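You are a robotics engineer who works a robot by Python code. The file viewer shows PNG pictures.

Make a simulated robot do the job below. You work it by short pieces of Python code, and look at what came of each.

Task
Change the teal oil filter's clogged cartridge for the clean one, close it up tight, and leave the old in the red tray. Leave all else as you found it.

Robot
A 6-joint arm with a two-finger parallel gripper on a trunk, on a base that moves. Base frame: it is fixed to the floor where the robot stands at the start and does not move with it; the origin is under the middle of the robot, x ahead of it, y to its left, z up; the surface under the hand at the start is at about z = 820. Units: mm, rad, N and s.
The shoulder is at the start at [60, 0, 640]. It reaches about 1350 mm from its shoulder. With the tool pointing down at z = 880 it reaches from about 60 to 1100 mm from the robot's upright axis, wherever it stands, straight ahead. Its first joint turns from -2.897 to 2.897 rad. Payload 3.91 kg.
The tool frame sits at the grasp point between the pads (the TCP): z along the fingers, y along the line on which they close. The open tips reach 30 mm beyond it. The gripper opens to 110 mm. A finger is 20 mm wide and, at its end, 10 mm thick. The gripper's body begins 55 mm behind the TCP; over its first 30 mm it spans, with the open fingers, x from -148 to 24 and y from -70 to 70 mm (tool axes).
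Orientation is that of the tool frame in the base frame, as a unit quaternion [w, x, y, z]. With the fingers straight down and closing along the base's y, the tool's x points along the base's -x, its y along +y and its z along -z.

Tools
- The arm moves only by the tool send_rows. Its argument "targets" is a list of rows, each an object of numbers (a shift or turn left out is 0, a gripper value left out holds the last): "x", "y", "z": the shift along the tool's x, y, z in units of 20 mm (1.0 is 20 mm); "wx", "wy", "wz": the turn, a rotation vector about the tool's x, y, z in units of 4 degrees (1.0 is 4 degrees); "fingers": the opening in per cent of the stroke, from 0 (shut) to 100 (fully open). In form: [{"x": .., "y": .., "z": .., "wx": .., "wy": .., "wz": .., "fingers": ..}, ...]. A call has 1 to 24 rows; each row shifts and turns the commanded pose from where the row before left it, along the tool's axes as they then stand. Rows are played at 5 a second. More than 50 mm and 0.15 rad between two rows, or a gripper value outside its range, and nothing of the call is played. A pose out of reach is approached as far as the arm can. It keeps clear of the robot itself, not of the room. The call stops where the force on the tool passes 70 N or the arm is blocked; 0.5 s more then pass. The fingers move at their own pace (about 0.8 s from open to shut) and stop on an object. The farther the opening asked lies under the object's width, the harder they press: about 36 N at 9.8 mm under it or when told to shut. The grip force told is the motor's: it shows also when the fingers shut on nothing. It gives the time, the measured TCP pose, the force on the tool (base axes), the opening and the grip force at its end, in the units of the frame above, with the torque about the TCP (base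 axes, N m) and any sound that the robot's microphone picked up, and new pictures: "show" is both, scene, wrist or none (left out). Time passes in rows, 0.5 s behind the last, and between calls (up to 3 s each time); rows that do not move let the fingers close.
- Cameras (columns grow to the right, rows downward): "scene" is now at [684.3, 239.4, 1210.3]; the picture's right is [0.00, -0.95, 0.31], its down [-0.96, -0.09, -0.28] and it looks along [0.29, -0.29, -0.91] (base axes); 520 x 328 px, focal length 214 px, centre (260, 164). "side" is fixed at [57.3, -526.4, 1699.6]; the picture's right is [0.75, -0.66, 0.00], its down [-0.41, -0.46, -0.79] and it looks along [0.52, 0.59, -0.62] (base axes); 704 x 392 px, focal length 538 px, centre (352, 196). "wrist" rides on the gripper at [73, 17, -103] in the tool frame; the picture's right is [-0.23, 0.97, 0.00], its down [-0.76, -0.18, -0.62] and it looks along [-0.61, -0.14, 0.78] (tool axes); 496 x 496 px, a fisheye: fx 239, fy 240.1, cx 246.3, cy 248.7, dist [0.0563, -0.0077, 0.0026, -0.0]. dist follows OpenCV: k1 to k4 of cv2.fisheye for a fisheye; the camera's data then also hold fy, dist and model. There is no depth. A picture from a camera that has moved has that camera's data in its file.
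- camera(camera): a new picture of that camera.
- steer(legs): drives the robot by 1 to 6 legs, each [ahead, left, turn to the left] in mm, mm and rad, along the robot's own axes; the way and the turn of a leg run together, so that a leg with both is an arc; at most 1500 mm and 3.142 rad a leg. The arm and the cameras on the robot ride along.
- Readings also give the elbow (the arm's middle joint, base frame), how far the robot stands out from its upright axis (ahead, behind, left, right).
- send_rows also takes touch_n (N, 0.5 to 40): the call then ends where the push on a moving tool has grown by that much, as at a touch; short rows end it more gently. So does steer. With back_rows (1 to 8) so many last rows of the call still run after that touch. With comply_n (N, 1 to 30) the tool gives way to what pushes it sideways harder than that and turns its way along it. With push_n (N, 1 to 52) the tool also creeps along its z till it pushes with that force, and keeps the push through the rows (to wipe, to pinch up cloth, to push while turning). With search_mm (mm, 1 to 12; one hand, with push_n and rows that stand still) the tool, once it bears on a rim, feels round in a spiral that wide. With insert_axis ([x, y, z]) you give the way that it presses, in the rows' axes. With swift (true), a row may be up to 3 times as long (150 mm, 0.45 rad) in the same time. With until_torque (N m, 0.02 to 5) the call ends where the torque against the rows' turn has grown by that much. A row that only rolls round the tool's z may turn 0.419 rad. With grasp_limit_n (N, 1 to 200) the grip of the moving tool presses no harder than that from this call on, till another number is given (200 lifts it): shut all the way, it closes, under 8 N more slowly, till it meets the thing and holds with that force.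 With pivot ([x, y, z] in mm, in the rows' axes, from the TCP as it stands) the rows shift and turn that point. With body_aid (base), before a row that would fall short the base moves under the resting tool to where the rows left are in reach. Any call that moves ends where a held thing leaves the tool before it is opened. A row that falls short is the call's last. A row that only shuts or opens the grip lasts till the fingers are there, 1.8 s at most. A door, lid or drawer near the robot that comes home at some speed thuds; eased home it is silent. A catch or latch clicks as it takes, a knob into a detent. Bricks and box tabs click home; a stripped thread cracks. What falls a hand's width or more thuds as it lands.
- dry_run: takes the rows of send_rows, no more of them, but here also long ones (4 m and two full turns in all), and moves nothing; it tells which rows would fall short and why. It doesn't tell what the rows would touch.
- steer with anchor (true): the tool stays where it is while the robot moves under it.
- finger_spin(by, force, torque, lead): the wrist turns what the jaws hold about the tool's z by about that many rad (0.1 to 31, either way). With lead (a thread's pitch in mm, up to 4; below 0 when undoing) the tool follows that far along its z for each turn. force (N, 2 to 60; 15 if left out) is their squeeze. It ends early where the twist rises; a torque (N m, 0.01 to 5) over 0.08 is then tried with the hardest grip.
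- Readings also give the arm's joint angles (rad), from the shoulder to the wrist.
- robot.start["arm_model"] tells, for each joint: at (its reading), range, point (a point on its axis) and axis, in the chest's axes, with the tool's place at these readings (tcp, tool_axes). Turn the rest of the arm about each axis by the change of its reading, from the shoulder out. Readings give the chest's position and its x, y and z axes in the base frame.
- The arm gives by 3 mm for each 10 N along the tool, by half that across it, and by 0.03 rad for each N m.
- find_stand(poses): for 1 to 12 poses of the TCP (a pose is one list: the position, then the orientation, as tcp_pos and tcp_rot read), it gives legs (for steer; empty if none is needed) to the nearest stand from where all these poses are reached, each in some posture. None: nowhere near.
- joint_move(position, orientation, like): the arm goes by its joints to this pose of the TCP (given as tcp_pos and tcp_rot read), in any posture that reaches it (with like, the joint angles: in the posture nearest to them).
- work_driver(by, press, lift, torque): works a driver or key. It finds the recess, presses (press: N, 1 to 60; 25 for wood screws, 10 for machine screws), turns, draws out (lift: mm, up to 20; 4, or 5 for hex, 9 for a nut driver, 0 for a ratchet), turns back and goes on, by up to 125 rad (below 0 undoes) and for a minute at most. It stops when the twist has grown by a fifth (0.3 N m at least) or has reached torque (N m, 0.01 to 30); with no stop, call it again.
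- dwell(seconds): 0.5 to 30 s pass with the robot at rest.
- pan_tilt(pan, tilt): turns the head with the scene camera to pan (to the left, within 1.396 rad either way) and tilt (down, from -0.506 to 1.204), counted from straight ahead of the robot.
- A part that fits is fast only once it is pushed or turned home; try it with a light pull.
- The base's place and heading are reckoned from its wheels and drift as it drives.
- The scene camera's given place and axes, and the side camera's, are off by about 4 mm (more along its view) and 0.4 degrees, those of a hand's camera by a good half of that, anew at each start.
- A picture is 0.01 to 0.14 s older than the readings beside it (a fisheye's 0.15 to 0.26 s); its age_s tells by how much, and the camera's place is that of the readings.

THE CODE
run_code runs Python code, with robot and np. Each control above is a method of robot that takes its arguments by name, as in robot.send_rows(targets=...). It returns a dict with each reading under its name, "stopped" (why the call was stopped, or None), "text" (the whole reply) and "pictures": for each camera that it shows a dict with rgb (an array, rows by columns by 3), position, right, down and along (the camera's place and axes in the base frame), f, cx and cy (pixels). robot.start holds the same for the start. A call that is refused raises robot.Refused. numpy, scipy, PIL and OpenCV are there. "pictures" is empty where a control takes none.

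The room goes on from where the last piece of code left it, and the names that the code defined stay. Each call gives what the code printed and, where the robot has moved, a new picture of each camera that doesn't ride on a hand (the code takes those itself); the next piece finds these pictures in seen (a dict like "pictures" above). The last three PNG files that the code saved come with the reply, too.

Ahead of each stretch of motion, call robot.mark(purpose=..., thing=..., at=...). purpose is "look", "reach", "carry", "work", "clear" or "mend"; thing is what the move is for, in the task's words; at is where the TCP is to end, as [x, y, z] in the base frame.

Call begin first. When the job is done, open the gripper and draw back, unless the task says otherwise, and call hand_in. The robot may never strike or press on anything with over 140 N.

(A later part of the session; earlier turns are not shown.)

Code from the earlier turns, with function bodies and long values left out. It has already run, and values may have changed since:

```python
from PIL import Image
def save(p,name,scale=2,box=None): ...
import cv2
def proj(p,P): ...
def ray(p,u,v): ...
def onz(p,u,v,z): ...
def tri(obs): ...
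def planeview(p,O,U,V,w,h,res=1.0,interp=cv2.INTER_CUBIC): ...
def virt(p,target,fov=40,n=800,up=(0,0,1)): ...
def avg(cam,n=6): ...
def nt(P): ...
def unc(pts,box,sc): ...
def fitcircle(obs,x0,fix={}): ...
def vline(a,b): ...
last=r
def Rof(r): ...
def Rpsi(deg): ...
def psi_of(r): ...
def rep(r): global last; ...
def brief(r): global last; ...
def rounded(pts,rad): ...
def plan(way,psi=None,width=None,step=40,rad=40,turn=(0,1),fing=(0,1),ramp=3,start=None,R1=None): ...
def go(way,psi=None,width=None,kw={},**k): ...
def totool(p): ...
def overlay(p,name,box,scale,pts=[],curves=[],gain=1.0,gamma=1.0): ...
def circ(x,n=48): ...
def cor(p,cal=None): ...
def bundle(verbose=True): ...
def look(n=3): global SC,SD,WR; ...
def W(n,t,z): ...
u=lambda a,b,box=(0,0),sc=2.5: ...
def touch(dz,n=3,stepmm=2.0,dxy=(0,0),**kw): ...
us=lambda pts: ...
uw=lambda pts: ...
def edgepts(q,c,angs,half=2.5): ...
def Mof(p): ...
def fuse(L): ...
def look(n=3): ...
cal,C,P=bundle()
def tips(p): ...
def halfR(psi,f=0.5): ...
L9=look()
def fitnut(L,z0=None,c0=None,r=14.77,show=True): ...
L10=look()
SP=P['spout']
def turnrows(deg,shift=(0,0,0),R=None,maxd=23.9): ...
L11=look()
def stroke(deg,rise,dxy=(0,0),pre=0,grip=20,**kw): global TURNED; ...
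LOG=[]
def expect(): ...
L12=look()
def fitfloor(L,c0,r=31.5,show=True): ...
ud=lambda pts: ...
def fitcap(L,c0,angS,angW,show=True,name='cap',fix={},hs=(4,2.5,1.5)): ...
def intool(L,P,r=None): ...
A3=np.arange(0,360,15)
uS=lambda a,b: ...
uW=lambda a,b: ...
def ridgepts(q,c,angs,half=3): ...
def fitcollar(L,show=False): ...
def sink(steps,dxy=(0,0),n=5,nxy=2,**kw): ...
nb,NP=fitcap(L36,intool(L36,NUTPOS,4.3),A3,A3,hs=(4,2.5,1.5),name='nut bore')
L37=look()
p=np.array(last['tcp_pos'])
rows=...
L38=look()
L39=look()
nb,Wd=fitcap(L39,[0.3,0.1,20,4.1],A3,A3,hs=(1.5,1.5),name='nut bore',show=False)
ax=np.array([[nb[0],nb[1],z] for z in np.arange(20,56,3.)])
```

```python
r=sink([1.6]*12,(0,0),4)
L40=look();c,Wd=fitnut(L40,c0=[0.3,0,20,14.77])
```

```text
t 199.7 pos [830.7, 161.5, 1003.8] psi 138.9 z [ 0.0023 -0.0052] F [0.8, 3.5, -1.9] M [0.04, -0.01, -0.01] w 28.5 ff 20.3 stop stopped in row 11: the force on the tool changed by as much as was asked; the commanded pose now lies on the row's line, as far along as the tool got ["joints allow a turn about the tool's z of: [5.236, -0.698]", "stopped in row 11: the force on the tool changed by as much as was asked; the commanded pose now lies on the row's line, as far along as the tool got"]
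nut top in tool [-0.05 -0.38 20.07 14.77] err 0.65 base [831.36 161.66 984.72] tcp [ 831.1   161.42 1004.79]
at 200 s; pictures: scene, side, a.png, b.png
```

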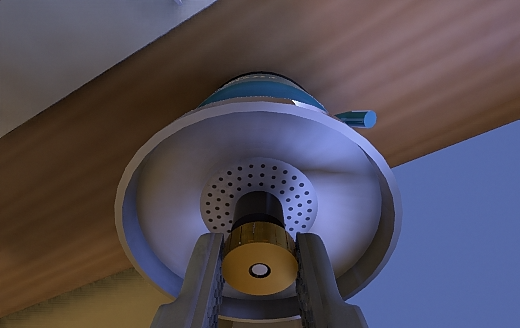

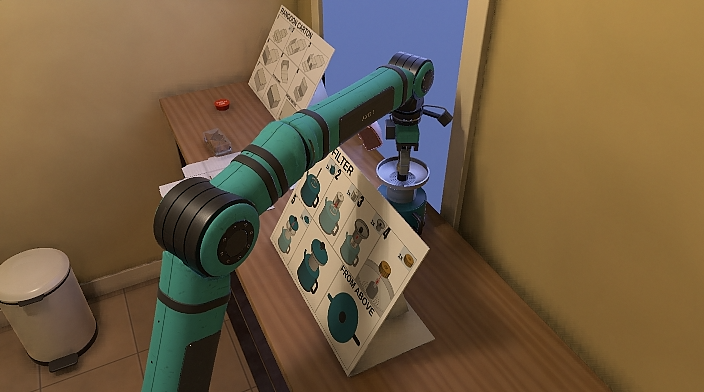

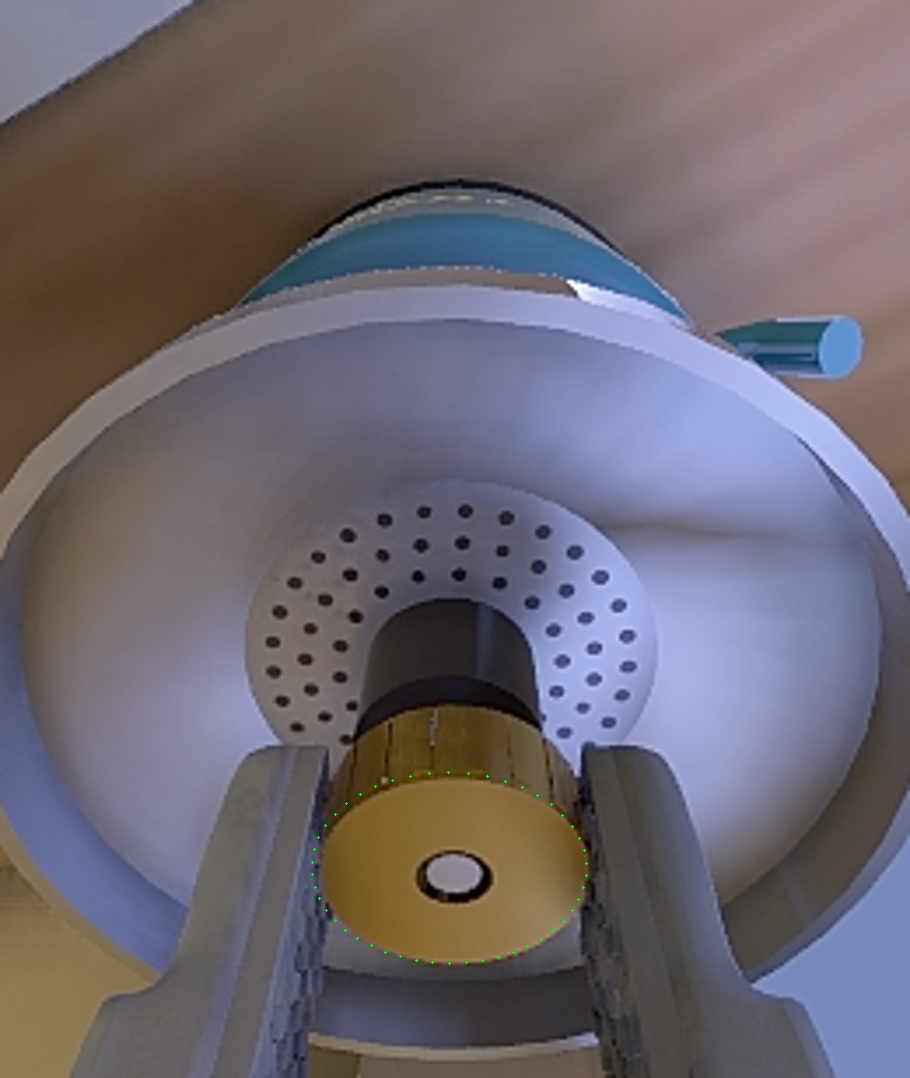

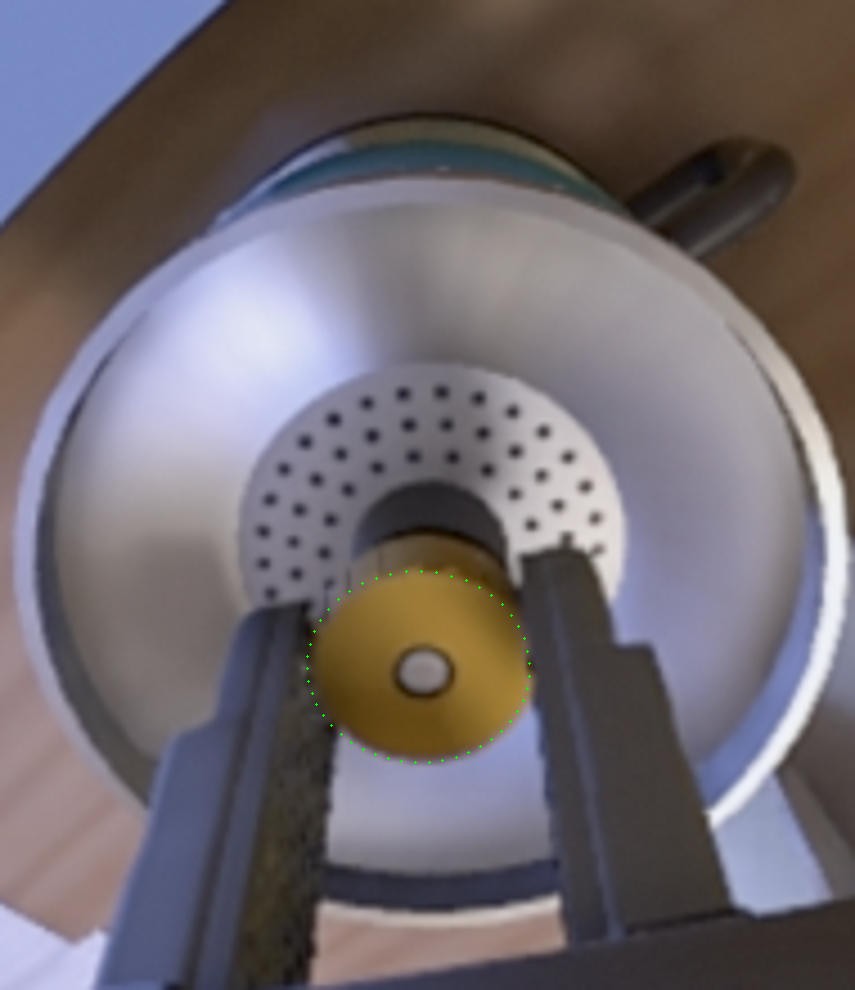

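```python
robot.mark(purpose="work",thing="oil filter's brass nut",at=[830.7,161.3,1000])
ON=0.;LOG2=[]
def fwd(deg,shift,tq,maxd=23.9,**kw):
    global ON
    p0=psi_of(last)
    r=brief(robot.send_rows(targets=turnrows(-deg,shift,maxd=maxd)[0],until_torque=tq,**kw));ON+=p0-psi_of(r)
    return r
def regrip(topsi=140.,shift=(0,0,0),grip=20):
    rows=[dict(fingers=38/1.1)]+turnrows(topsi-psi_of(last),shift)[0]+[dict(z=0),dict(fingers=0)]
    return brief(robot.send_rows(targets=rows,grasp_limit_n=grip))
r=fwd(93,(0.1,0.4,-1.6),0.15,maxd=16)
L=look(2);c,Wd=fitnut(L,c0=c,show=False);LOG2.append((ON,Wd,L))
if not r['stopped']:
  for i in range(2):
    regrip(shift=(0.05*last['force'][0],0.05*last['force'][1],0.6 if i==0 else 0.3))
    r=fwd(95,(0,0,-0.7),0.15)
    L=look(2);c,Wd=fitnut(L,c0=c,show=False);LOG2.append((ON,Wd,L));print('   on',ON)
    if r['stopped'] or np.linalg.norm(r['force'])>9: break
c,Wd=fitnut(L,c0=c)
```

```text
t 201.4 pos [830.6, 161.3, 1003.4] psi 45.8 z [0. 0.] F [0.8, 2.8, 1.3] M [0.05, 0.02, 0.01] w 28.5 ff 20.9 stop None ["joints allow a turn about the tool's z of: [3.491, -2.269]"]
nut top in tool [ 0.09  0.33 19.92 14.77] err 0.52 base [830.33 161.37 984.69] tcp [ 830.62  161.18 1004.61]
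t 204.2 pos [831.1, 160.3, 1003.7] psi 140.4 z [-0.0007 -0.0019] F [0.7, 2.8, 0.1] M [0.05, -0.05, -0.04] w 28.9 ff 17.4 stop None ['mean force: [0.08, 0.45, 0.41]', "joints allow a turn about the tool's z of: [5.236, -0.698]"]
t 205.5 pos [830.8, 160.3, 1003.3] psi 45.4 z [ 0.0026 -0.0011] F [-2.2, 0.3, 1.3] M [0.08, 0.15, 0.03] w 28.9 ff 17.6 stop None ["joints allow a turn about the tool's z of: [3.491, -2.269]"]
nut top in tool [-0.07  0.41 18.95 14.77] err 0.52 base [830.35 161.08 985.  ] tcp [ 830.55  160.76 1003.96]
   on 188.0798942691883
t 208.2 pos [831.4, 160.1, 1003.6] psi 140.0 z [ 0.0031 -0.0032] F [-1.1, 0.2, 0.9] M [0.04, 0.0, -0.04] w 29.3 ff 17.0 stop None ['mean force: [-0.44, -0.12, 0.29]', "joints allow a turn about the tool's z of: [5.236, -0.698]"]
t 209.7 pos [830.6, 160.0, 1003.2] psi 44.7 z [0. 0.] F [-1.4, 0.0, 2.3] M [0.02, 0.03, 0.04] w 29.3 ff 17.6 stop None ["joints allow a turn about the tool's z of: [3.491, -2.443]"]
nut top in tool [-0.43  0.32 19.16 14.77] err 0.50 base [830.25 161.35 984.42] tcp [ 830.15  160.81 1003.58]
   on 283.4273945441197
nut top in tool [-0.44  0.32 19.16 14.77] err 0.51 base [830.26 161.36 984.41] tcp [ 830.15  160.81 1003.58]
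at 210 s; pictures: scene, side, a.png, b.png
```

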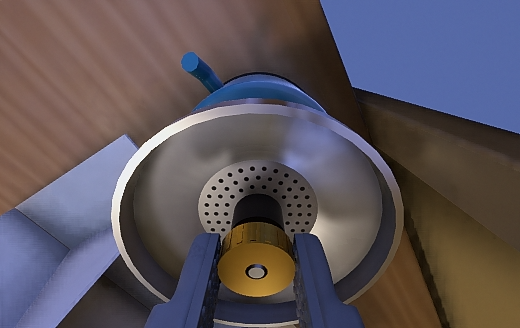

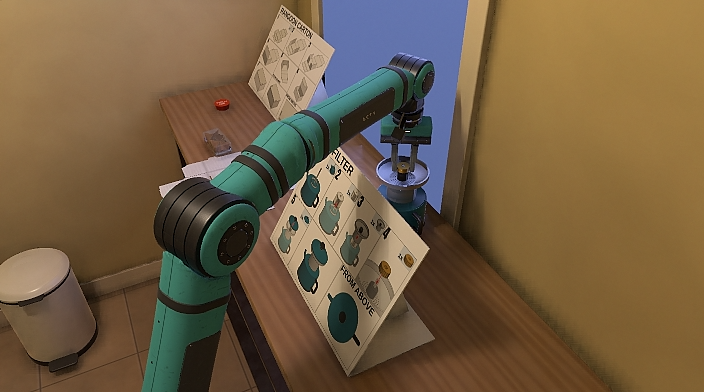

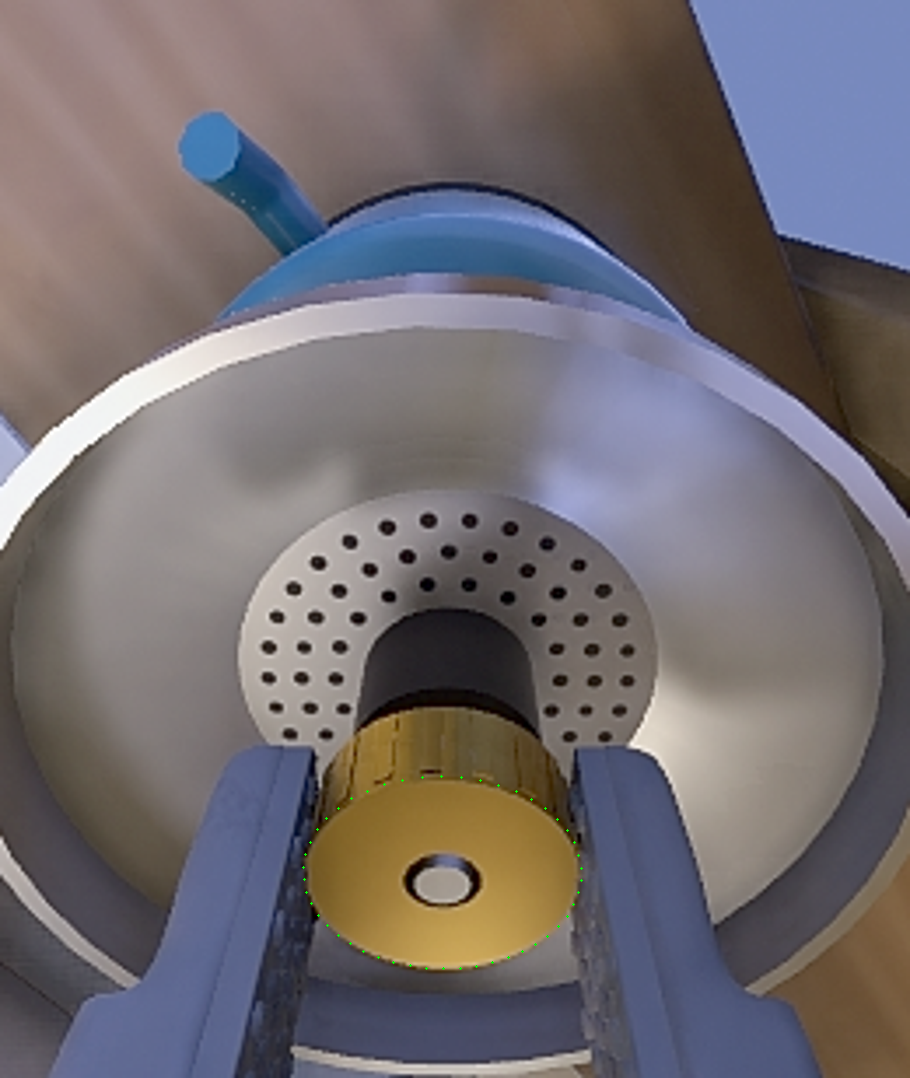

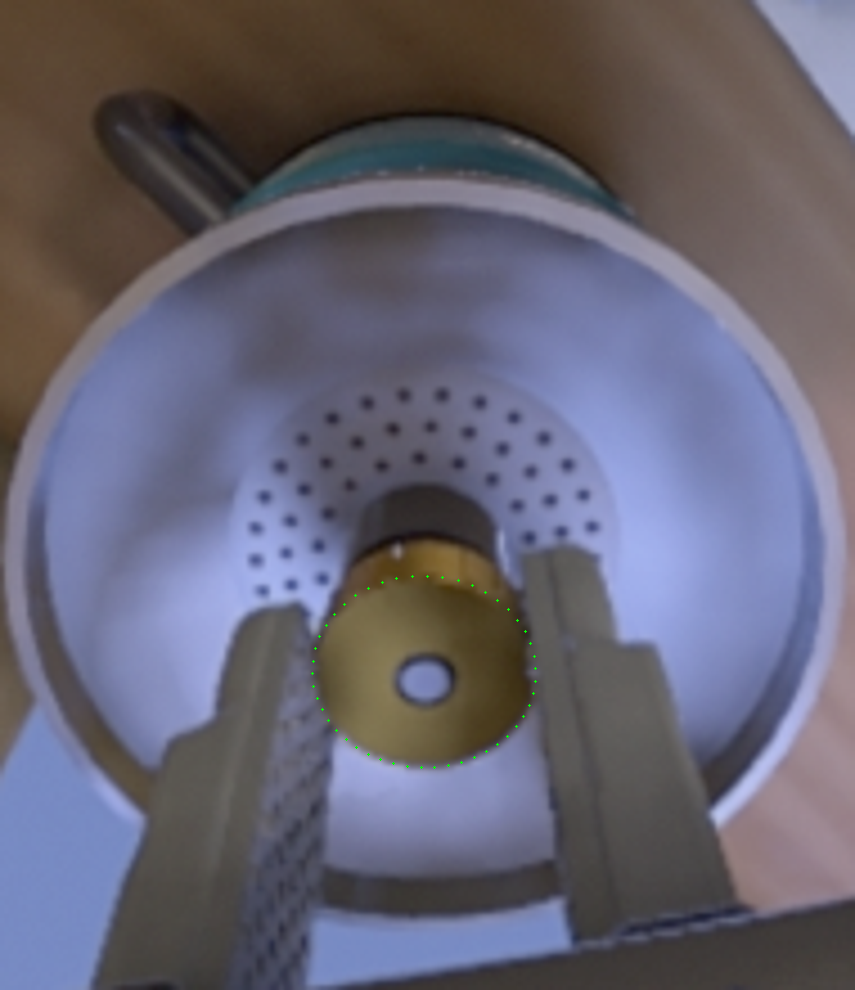

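```python
def tighten(n):
    global c,L,Wd
    for i in range(n):
        regrip(shift=(0.05*last['force'][0],0.05*last['force'][1],0.35-0.5*(c[2]-19.3)))
        r=fwd(95,(0,0,-0.7),0.15)
        L=look(2);c,Wd=fitnut(L,c0=c,show=False);LOG2.append((ON,Wd,L));print('   on %.0f'%ON)
        if r['stopped'] or np.linalg.norm(r['force'])>9 or abs(r['wrist_torque'][2])>0.12: break
def strip(Ls_,name,cols=4):
    ims=[cv2.resize(L[0]['rgb'][200:305,210:305],None,fx=3.5,fy=3.5,interpolation=cv2.INTER_CUBIC) for L in Ls_]
    while len(ims)%cols: ims.append(np.zeros_like(ims[0]))
    a=np.vstack([np.hstack(ims[i:i+cols]) for i in range(0,len(ims),cols)])
    Image.fromarray((255*(a/255.)**0.7).astype(np.uint8)).save(name)
tighten(5)
strip([l[2] for l in LOG2],'a.png')
```

```text
t 212.4 pos [831.2, 160.3, 1003.2] psi 140.3 z [-0.0007 -0.0019] F [-1.8, -0.2, 0.9] M [0.02, 0.01, 0.0] w 29.5 ff 17.4 stop None ['mean force: [-0.37, -0.08, 0.09]', "joints allow a turn about the tool's z of: [5.236, -0.698]"]
t 214.1 pos [831.6, 161.5, 1002.8] psi 45.3 z [ 0.0008 -0.0018] F [-1.0, 0.8, 1.2] M [-0.03, 0.06, -0.02] w 29.5 ff 17.4 stop None ["joints allow a turn about the tool's z of: [3.491, -2.269]"]
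nut top in tool [-0.07  0.38 19.18 14.77] err 0.55 base [830.71 161.49 984.14] tcp [ 830.89  161.19 1003.32]
   on 378
t 216.9 pos [830.8, 160.7, 1002.9] psi 140.0 z [ 0.0056 -0.0021] F [3.5, 0.0, 0.2] M [0.03, -0.06, 0.04] w 29.0 ff 17.0 stop None ['mean force: [0.87, -0.33, -0.03]', "joints allow a turn about the tool's z of: [5.236, -0.698]"]
t 218.3 pos [830.3, 160.5, 1001.7] psi 45.0 z [0. 0.] F [-2.5, -1.1, 1.0] M [-0.09, 0.01, 0.01] w 29.0 ff 17.0 stop None ["joints allow a turn about the tool's z of: [3.491, -2.443]"]
nut top in tool [-0.53  0.4  18.7  14.77] err 0.54 base [830.39 161.46 983.78] tcp [ 830.29  160.8  1002.48]
   on 473
t 221.1 pos [830.8, 162.2, 1002.6] psi 139.9 z [ 0.0019 -0.0007] F [-1.3, 0.7, 1.1] M [0.0, 0.03, -0.01] w 28.4 ff 17.0 stop None ['mean force: [-0.37, 0.31, 0.09]', "joints allow a turn about the tool's z of: [5.236, -0.698]"]
t 222.4 pos [830.7, 162.3, 1002.3] psi 45.2 z [ 0.0008 -0.0018] F [0.9, 0.0, 0.9] M [0.03, -0.03, 0.02] w 28.4 ff 17.6 stop None ["joints allow a turn about the tool's z of: [3.491, -2.443]"]
nut top in tool [ 0.08  0.32 19.52 14.77] err 0.60 base [830.28 161.54 983.2 ] tcp [ 830.54  161.41 1002.72]
   on 568
t 225.0 pos [830.5, 161.0, 1001.8] psi 139.9 z [ 0. -0.] F [0.6, 2.1, 0.2] M [0.07, -0.07, -0.01] w 28.3 ff 17.1 stop None ['mean force: [0.07, 0.07, -0.03]', "joints allow a turn about the tool's z of: [5.236, -0.698]"]
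t 226.4 pos [830.1, 161.0, 1001.5] psi 44.8 z [ 0.0026 -0.0011] F [-0.9, 0.4, 1.2] M [-0.13, 0.11, 0.03] w 28.3 ff 17.0 stop None ["joints allow a turn about the tool's z of: [3.491, -2.443]"]
nut top in tool [-0.18  0.34 18.98 14.77] err 0.54 base [829.95 161.26 982.67] tcp [ 830.03  160.89 1001.65]
   on 663
t 229.1 pos [830.4, 161.1, 1001.3] psi 140.0 z [ 0.0031 -0.0032] F [0.1, -0.9, -0.9] M [0.04, 0.0, -0.01] w 28.8 ff 17.2 stop None ['mean force: [0.5, 0.29, -0.12]', "joints allow a turn about the tool's z of: [5.236, -0.698]"]
t 230.5 pos [831.3, 161.2, 1001.3] psi 45.0 z [0.0037 0.0015] F [-0.9, 0.9, 0.9] M [0.0, 0.01, 0.05] w 28.7 ff 17.2 stop None ["joints allow a turn about the tool's z of: [3.491, -2.443]"]
nut top in tool [-0.07  0.37 18.78 14.77] err 0.47 base [830.62 161.78 982.94] tcp [ 830.76  161.44 1001.72]
   on 758
at 231 s; pictures: scene, side, a.png
```

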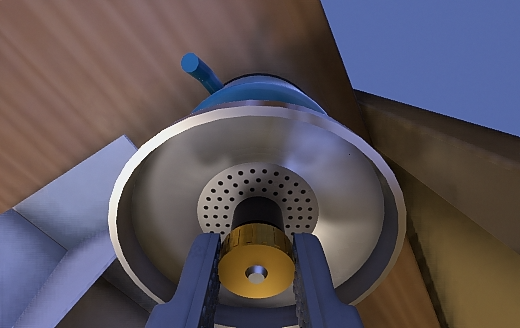

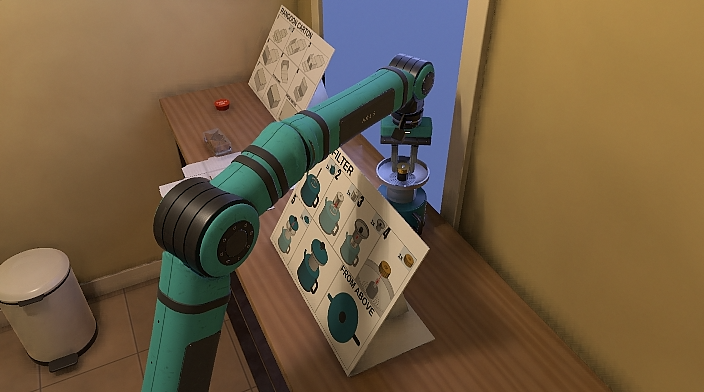

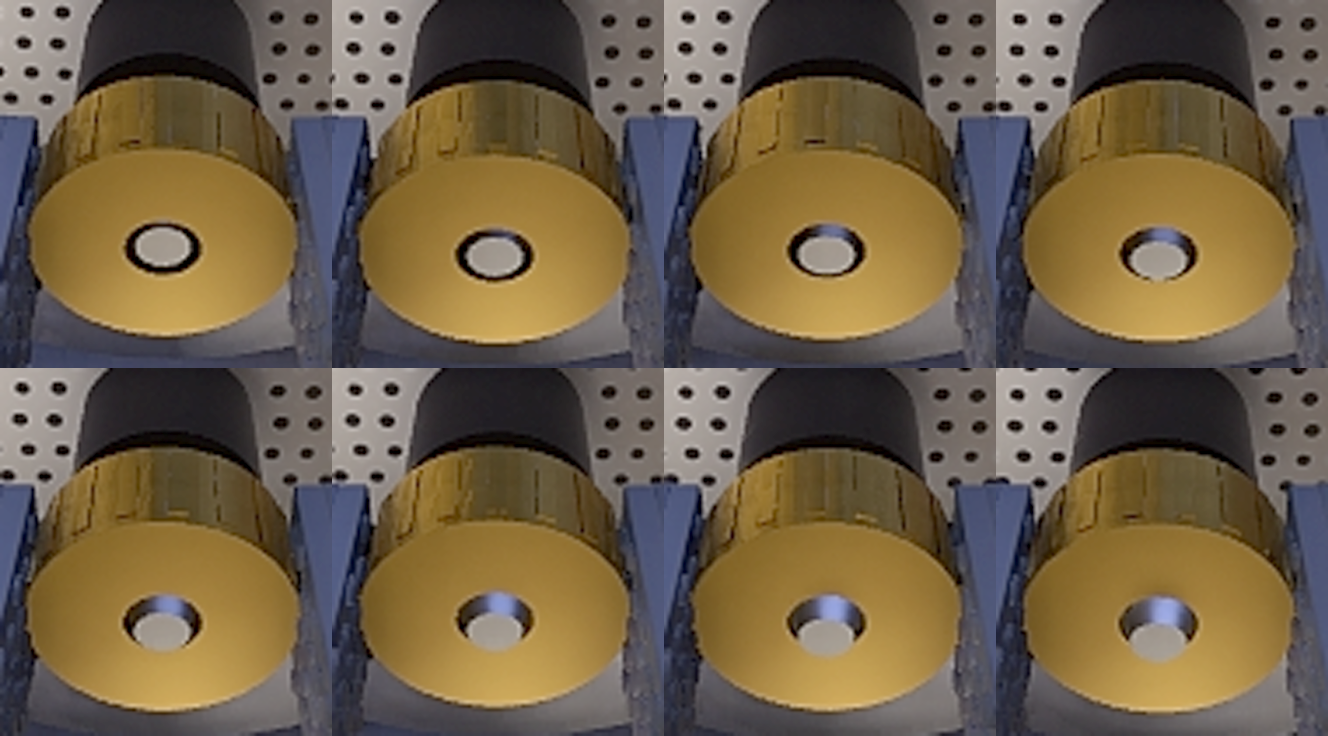

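```python
tighten(6)
strip([l[2] for l in LOG2[-7:]]+[L9],'a.png')
```

```text
t 233.2 pos [831.0, 160.8, 1001.9] psi 140.0 z [ 0.0019 -0.0007] F [4.1, 0.4, 2.2] M [0.03, -0.02, 0.01] w 29.0 ff 18.0 stop None ['mean force: [0.96, 0.15, 0.37]', "joints allow a turn about the tool's z of: [5.236, -0.698]"]
t 234.6 pos [830.4, 160.1, 1001.2] psi 44.8 z [-0.0037 -0.0015] F [-2.8, -0.3, 0.5] M [-0.05, 0.04, 0.01] w 29.0 ff 18.0 stop None ["joints allow a turn about the tool's z of: [3.491, -2.443]"]
nut top in tool [-0.45  0.34 19.78 14.77] err 0.15 base [830.47 161.18 981.99] tcp [ 830.44  160.67 1001.77]
   on 853
t 237.4 pos [831.5, 161.9, 1001.0] psi 140.4 z [ 0.0056 -0.002 ] F [0.9, -1.5, 0.2] M [0.01, -0.05, 0.02] w 29.2 ff 17.3 stop None ['mean force: [-0.05, -0.11, -0.05]', "joints allow a turn about the tool's z of: [5.236, -0.698]"]
t 238.8 pos [830.6, 160.8, 999.8] psi 45.3 z [ 0.0015 -0.0037] F [-0.2, -0.2, 1.5] M [0.13, 0.14, 0.06] w 29.2 ff 17.2 stop None ["joints allow a turn about the tool's z of: [3.491, -2.269]"]
nut top in tool [-0.4   0.28 18.79 14.77] err 0.14 base [830.22 161.49 981.96] tcp [ 830.11  161.07 1000.76]
   on 948
t 241.6 pos [831.9, 161.6, 1002.9] psi 140.0 z [ 0.005  -0.0039] F [1.5, -0.8, 0.9] M [0.01, -0.01, -0.01] w 29.2 ff 17.8 stop None ['mean force: [0.36, 0.08, 0.49]', "joints allow a turn about the tool's z of: [5.236, -0.698]"]
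t 243.0 pos [831.8, 161.5, 1002.6] psi 45.0 z [ 0.0026 -0.0011] F [1.6, -0.5, 0.6] M [0.06, -0.06, 0.05] w 29.1 ff 17.6 stop None ["joints allow a turn about the tool's z of: [3.491, -2.443]"]
nut top in tool [ 0.05  0.27 19.52 14.77] err 0.59 base [830.96 161.5  982.44] tcp [ 831.14  161.36 1001.96]
   on 1043
t 245.7 pos [830.7, 161.5, 1001.2] psi 139.9 z [ 0.0038 -0.0014] F [4.0, 1.5, -0.7] M [0.02, -0.09, 0.03] w 28.7 ff 17.7 stop None ['mean force: [0.5, 0.19, -0.12]', "joints allow a turn about the tool's z of: [5.236, -0.698]"]
t 247.1 pos [830.7, 160.4, 999.6] psi 45.0 z [0.0055 0.0023] F [0.0, 0.2, 0.9] M [0.1, 0.11, 0.06] w 28.7 ff 17.4 stop None ["joints allow a turn about the tool's z of: [3.491, -2.443]"]
nut top in tool [-0.25  0.38 19.09 14.77] err 0.46 base [829.9  161.23 981.51] tcp [ 829.89  160.75 1000.6 ]
   on 1138
t 250.1 pos [831.6, 160.1, 999.7] psi 139.9 z [ 0.0031 -0.0033] F [1.2, -1.5, 0.6] M [0.02, 0.0, -0.01] w 28.4 ff 16.9 stop None ['mean force: [0.33, -0.19, 0.4]', "joints allow a turn about the tool's z of: [5.236, -0.698]"]
t 251.7 pos [830.9, 161.9, 1000.5] psi 44.7 z [0.0018 0.0008] F [-0.4, -0.3, 0.9] M [0.06, -0.02, 0.03] w 28.6 ff 17.2 stop None ["joints allow a turn about the tool's z of: [3.491, -2.443]"]
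nut top in tool [-0.44  0.39 19.28 14.77] err 0.55 base [830.44 161.9  981.18] tcp [ 830.34  161.32 1000.46]
   on 1233
t 254.5 pos [831.4, 160.6, 1000.2] psi 140.1 z [0.0044 0.0005] F [4.5, 0.8, 2.3] M [0.01, -0.04, -0.01] w 29.2 ff 17.5 stop None ['mean force: [1.21, 0.4, 0.37]', "joints allow a turn about the tool's z of: [5.236, -0.698]"]
t 255.9 pos [830.9, 161.1, 999.9] psi 44.9 z [ 0.0026 -0.0011] F [-2.3, 0.3, 0.7] M [0.01, -0.02, 0.05] w 29.1 ff 17.2 stop None ["joints allow a turn about the tool's z of: [3.491, -2.269]"]
nut top in tool [-0.49  0.34 19.34 14.77] err 0.58 base [830.58 161.96 980.78] tcp [ 830.44  161.39 1000.12]
   on 1329
at 256 s; pictures: scene, side, a.png
```

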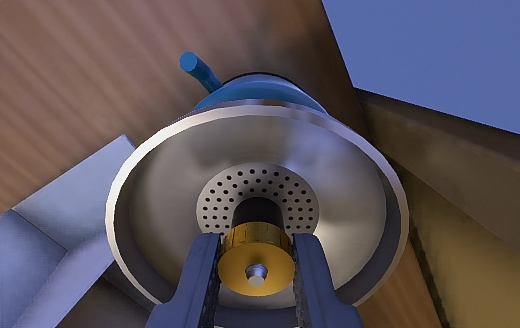

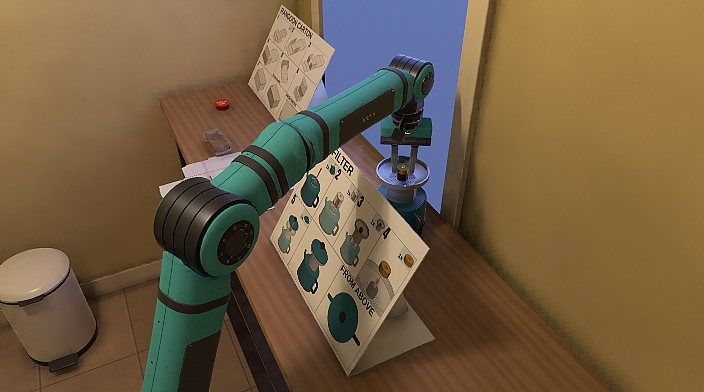

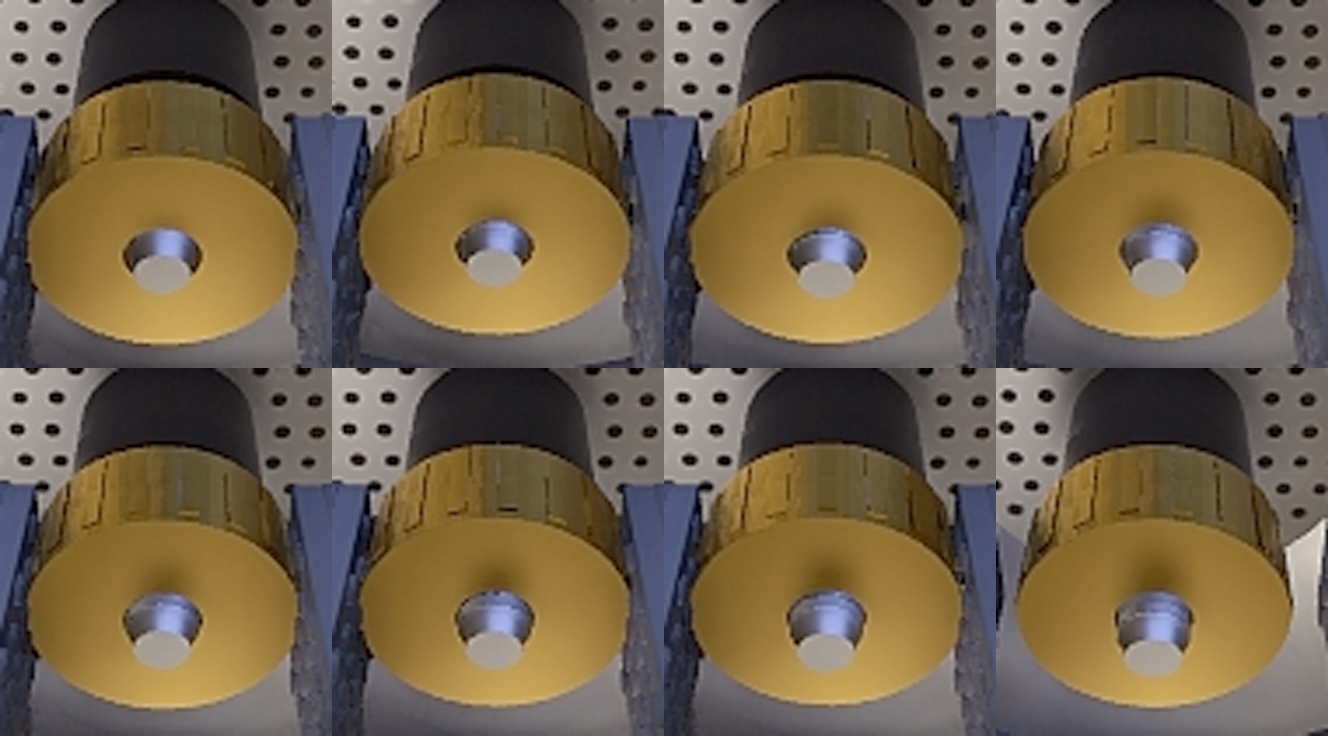

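```python
for i in range(3):
    regrip(shift=(0.05*last['force'][0],0.05*last['force'][1],0.35-0.5*(c[2]-19.3)),grip=32)
    r=fwd(95,(0,0,-0.7),0.15,maxd=10 if i==0 else 7)
    L=look(3);c,Wd=fitnut(L,c0=c,show=False);LOG2.append((ON,Wd,L));print('   on %.0f'%ON)
    if r['stopped'] or np.linalg.norm(r['force'])>9 or abs(r['wrist_torque'][2])>0.12: break
strip([l[2] for l in LOG2[-3:]]+[L9],'a.png')
overlay(cor(SC),'c.png',(0,0,520,328),2.5,[SP,P['plate']],[circ(C['foot']),circ(C['rim'])],gamma=0.7)
```

```text
t 258.7 pos [831.3, 161.5, 999.7] psi 140.1 z [ 0.0019 -0.0007] F [-2.2, 0.5, 1.5] M [0.0, -0.05, 0.06] w 29.2 ff 28.9 stop None ['mean force: [-0.81, 0.11, 0.25]', "joints allow a turn about the tool's z of: [5.236, -0.698]"]
t 261.3 pos [830.9, 161.8, 1000.4] psi 45.3 z [ 0.0008 -0.0018] F [-2.3, 0.5, -0.1] M [0.0, -0.08, 0.02] w 29.2 ff 28.9 stop None ["joints allow a turn about the tool's z of: [3.491, -2.269]"]
nut top in tool [ 0.05  0.31 19.2  14.77] err 0.20 base [830.29 161.54 980.75] tcp [830.55 161.39 999.95]
   on 1424
t 263.8 pos [830.9, 161.7, 999.9] psi 140.0 z [ 0.005  -0.0039] F [-0.6, 0.5, 1.4] M [0.07, 0.06, 0.02] w 29.1 ff 29.9 stop None ['mean force: [-0.55, -0.17, 0.14]', "joints allow a turn about the tool's z of: [5.236, -0.698]"]
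t 265.4 pos [830.2, 160.0, 999.1] psi 113.4 z [ 0.005  -0.0033] F [-1.2, -0.3, -0.4] M [0.01, -0.06, -0.16] w 29.1 ff 29.9 stop stopped in row 5: the torque grew by the amount asked; the commanded pose is now the measured one ["joints allow a turn about the tool's z of: [4.712, -1.222]", 'stopped in row 5: the torque grew by the amount asked; the commanded pose is now the measured one']
nut top in tool [-0.27 -0.18 18.89 14.77] err 0.44 base [830.31 160.92 980.69] tcp [830.17 160.65 999.58]
   on 1450
at 265 s; pictures: scene, side, a.png, c.png
```

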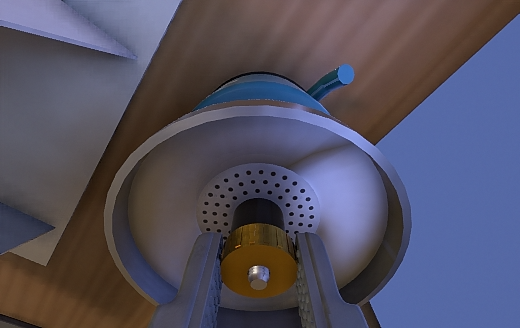

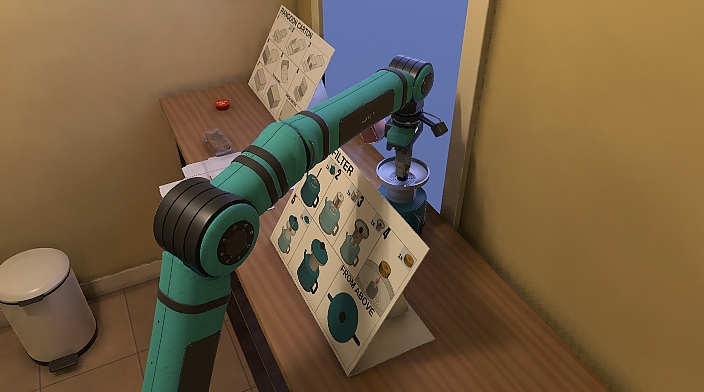

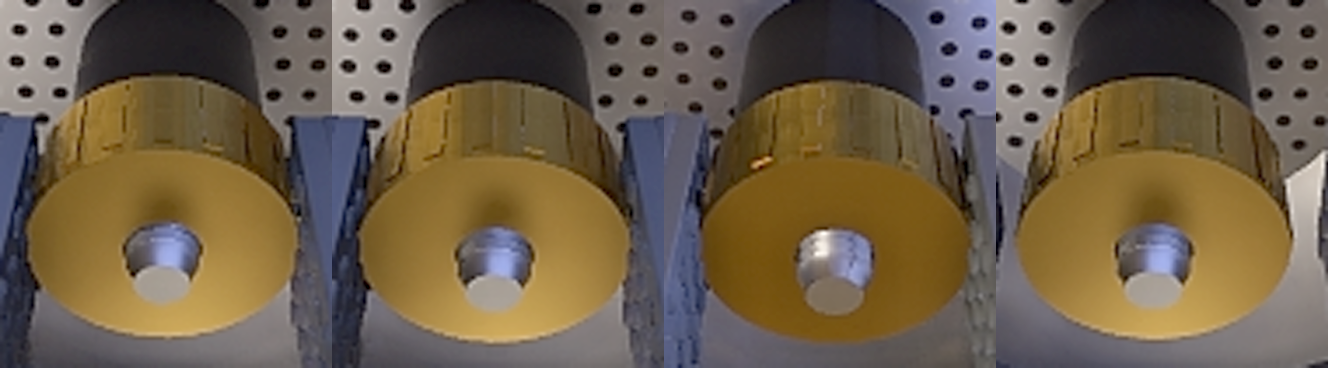

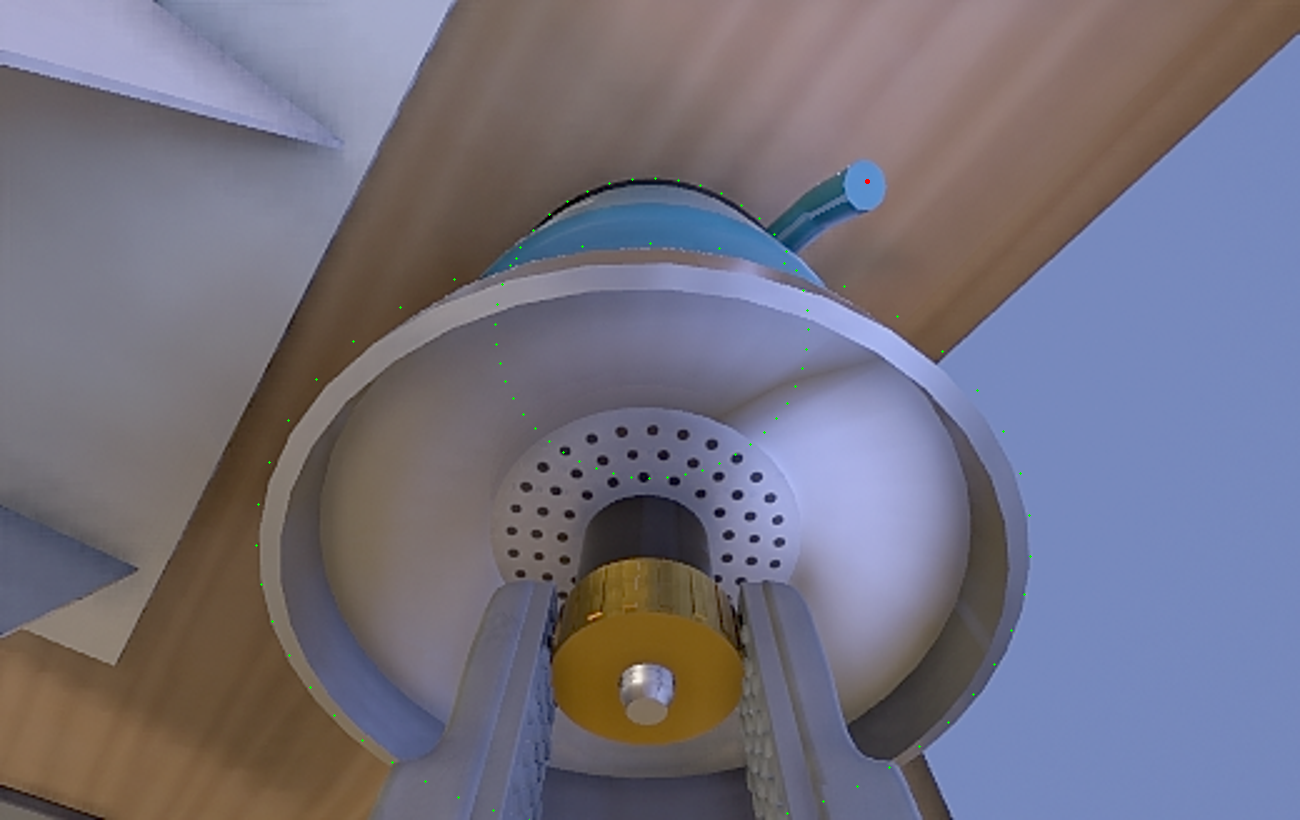

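```python
for i in range(6):
    r=brief(robot.send_rows(targets=[dict(wz=1.5/4)]))
    if r['wrist_torque'][2]>0.33 or r['stopped']: break
L41=look(3)
strip([LOG2[-1][2],L41,L10,L9],'a.png')
overlay(cor(SC),'c.png',(0,0,520,328),2.5,[SP,P['plate']],[circ(C['foot']),circ(C['rim'])],gamma=0.7)
```

```text
t 266.1 pos [830.2, 160.0, 999.1] psi 112.3 z [ 0.005  -0.0033] F [-1.2, -1.7, -0.6] M [0.02, -0.07, 0.2] w 29.1 ff 29.5 stop None ["joints allow a turn about the tool's z of: [4.712, -1.222]"]
t 266.6 pos [830.2, 160.0, 999.1] psi 111.1 z [ 0.0038 -0.005 ] F [-1.5, -1.1, 0.4] M [0.05, -0.05, 0.16] w 29.1 ff 29.9 stop None ["joints allow a turn about the tool's z of: [4.712, -1.222]"]
t 267.1 pos [830.2, 160.1, 999.1] psi 109.4 z [ 0.0049 -0.0035] F [-1.7, -0.9, -0.2] M [0.05, -0.01, 0.23] w 29.1 ff 29.0 stop None ["joints allow a turn about the tool's z of: [4.712, -1.222]"]
t 267.7 pos [830.2, 160.1, 999.1] psi 108.4 z [ 0.0053 -0.0063] F [0.1, -2.1, 0.1] M [-0.09, -0.04, 0.19] w 29.1 ff 29.1 stop None ["joints allow a turn about the tool's z of: [4.538, -1.222]"]
t 268.2 pos [830.2, 160.2, 999.1] psi 106.8 z [ 0.0052 -0.0064] F [-0.8, -2.2, 1.2] M [-0.01, -0.06, 0.22] w 29.1 ff 30.2 stop None ["joints allow a turn about the tool's z of: [4.538, -1.222]"]
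t 268.7 pos [830.1, 160.5, 999.1] psi 105.2 z [ 0.0051 -0.0065] F [-0.8, -0.7, 2.1] M [-0.01, -0.02, 0.2] w 29.1 ff 29.6 stop None ["joints allow a turn about the tool's z of: [4.538, -1.396]"]
at 269 s; pictures: scene, side, a.png, c.png
```

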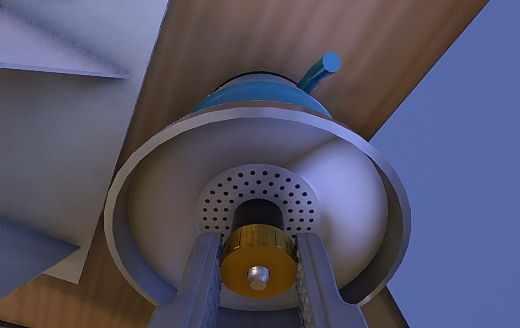

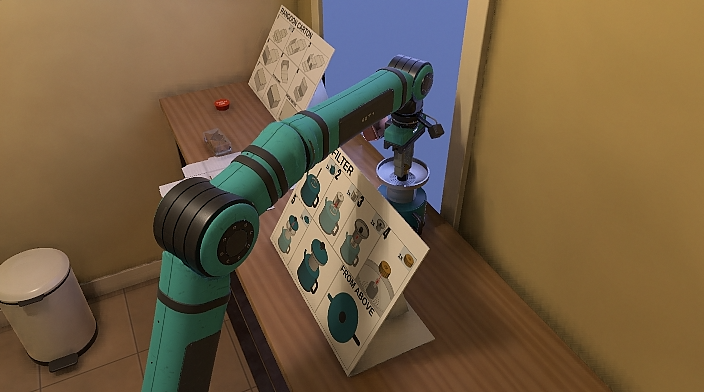

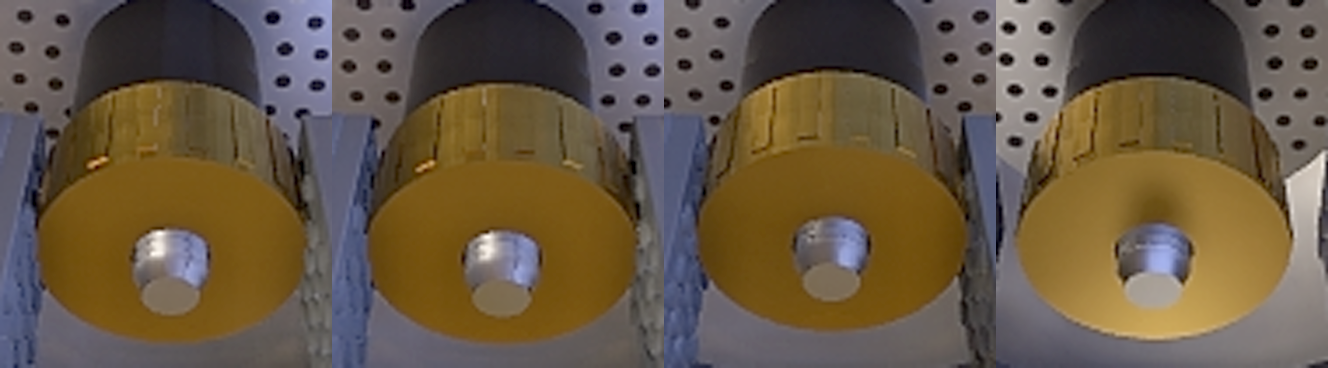

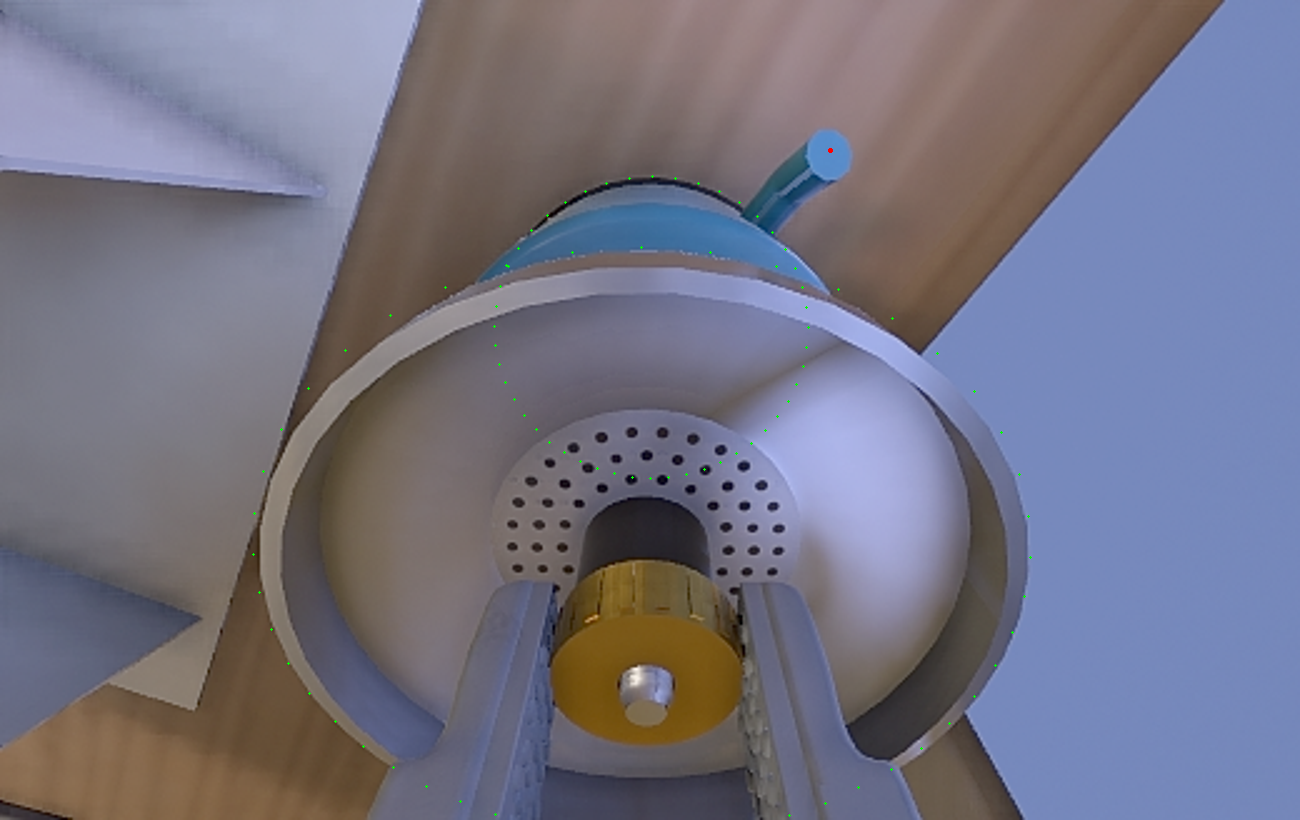

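```python
def unwrap(L,cam=0):
    cc_,_=fitnut(L,c0=c,show=False);q=totool(cor(L[cam]))
    a=np.radians(np.arange(110,250,0.1)-(180 if cam else 0));z=cc_[2]+np.arange(13,-1,-0.08)
    A_,Z=np.meshgrid(a,z);Pn=np.stack([cc_[0]+14.6*np.cos(A_),cc_[1]+14.6*np.sin(A_),Z],-1)
    uv=proj(q,Pn.reshape(-1,3)).reshape(A_.shape+(2,)).astype(np.float32)
    im=cv2.remap(q['rgb'],uv[...,0],uv[...,1],cv2.INTER_CUBIC).astype(float)
    return np.clip(im*110/im[30:140].mean(),0,255).astype(np.uint8)
Image.fromarray(np.vstack([unwrap(x) for x in (LOG2[-1][2],L41,L9,L10,L11)])).save('a.png')
save(np.hstack([x[0]['rgb'][205:300,200:320] for x in(LOG2[-1][2],L41)]),'b.png',6)
```

```text
nut top in tool [-0.26 -0.2  18.9  14.77] err 0.44 base [830.33 160.92 980.68] tcp [830.17 160.65 999.58]
nut top in tool [-0.1  -0.08 18.87 14.77] err 0.38 base [830.4  161.23 980.17] tcp [830.27 161.25 999.04]
nut top in tool [-0.44  0.82 19.13 14.77] err 0.55 base [830.01 161.   979.63] tcp [830.26 160.2  998.76]
nut top in tool [-0.84  0.05 19.93 14.77] err 0.40 base [830.01 161.56 980.29] tcp [ 829.92  160.82 1000.22]
nut top in tool [-0.65 -0.47 19.83 14.77] err 0.48 base [830.78 161.16 980.27] tcp [ 830.93  160.46 1000.1 ]
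at 269 s; pictures: a.png, b.png
```

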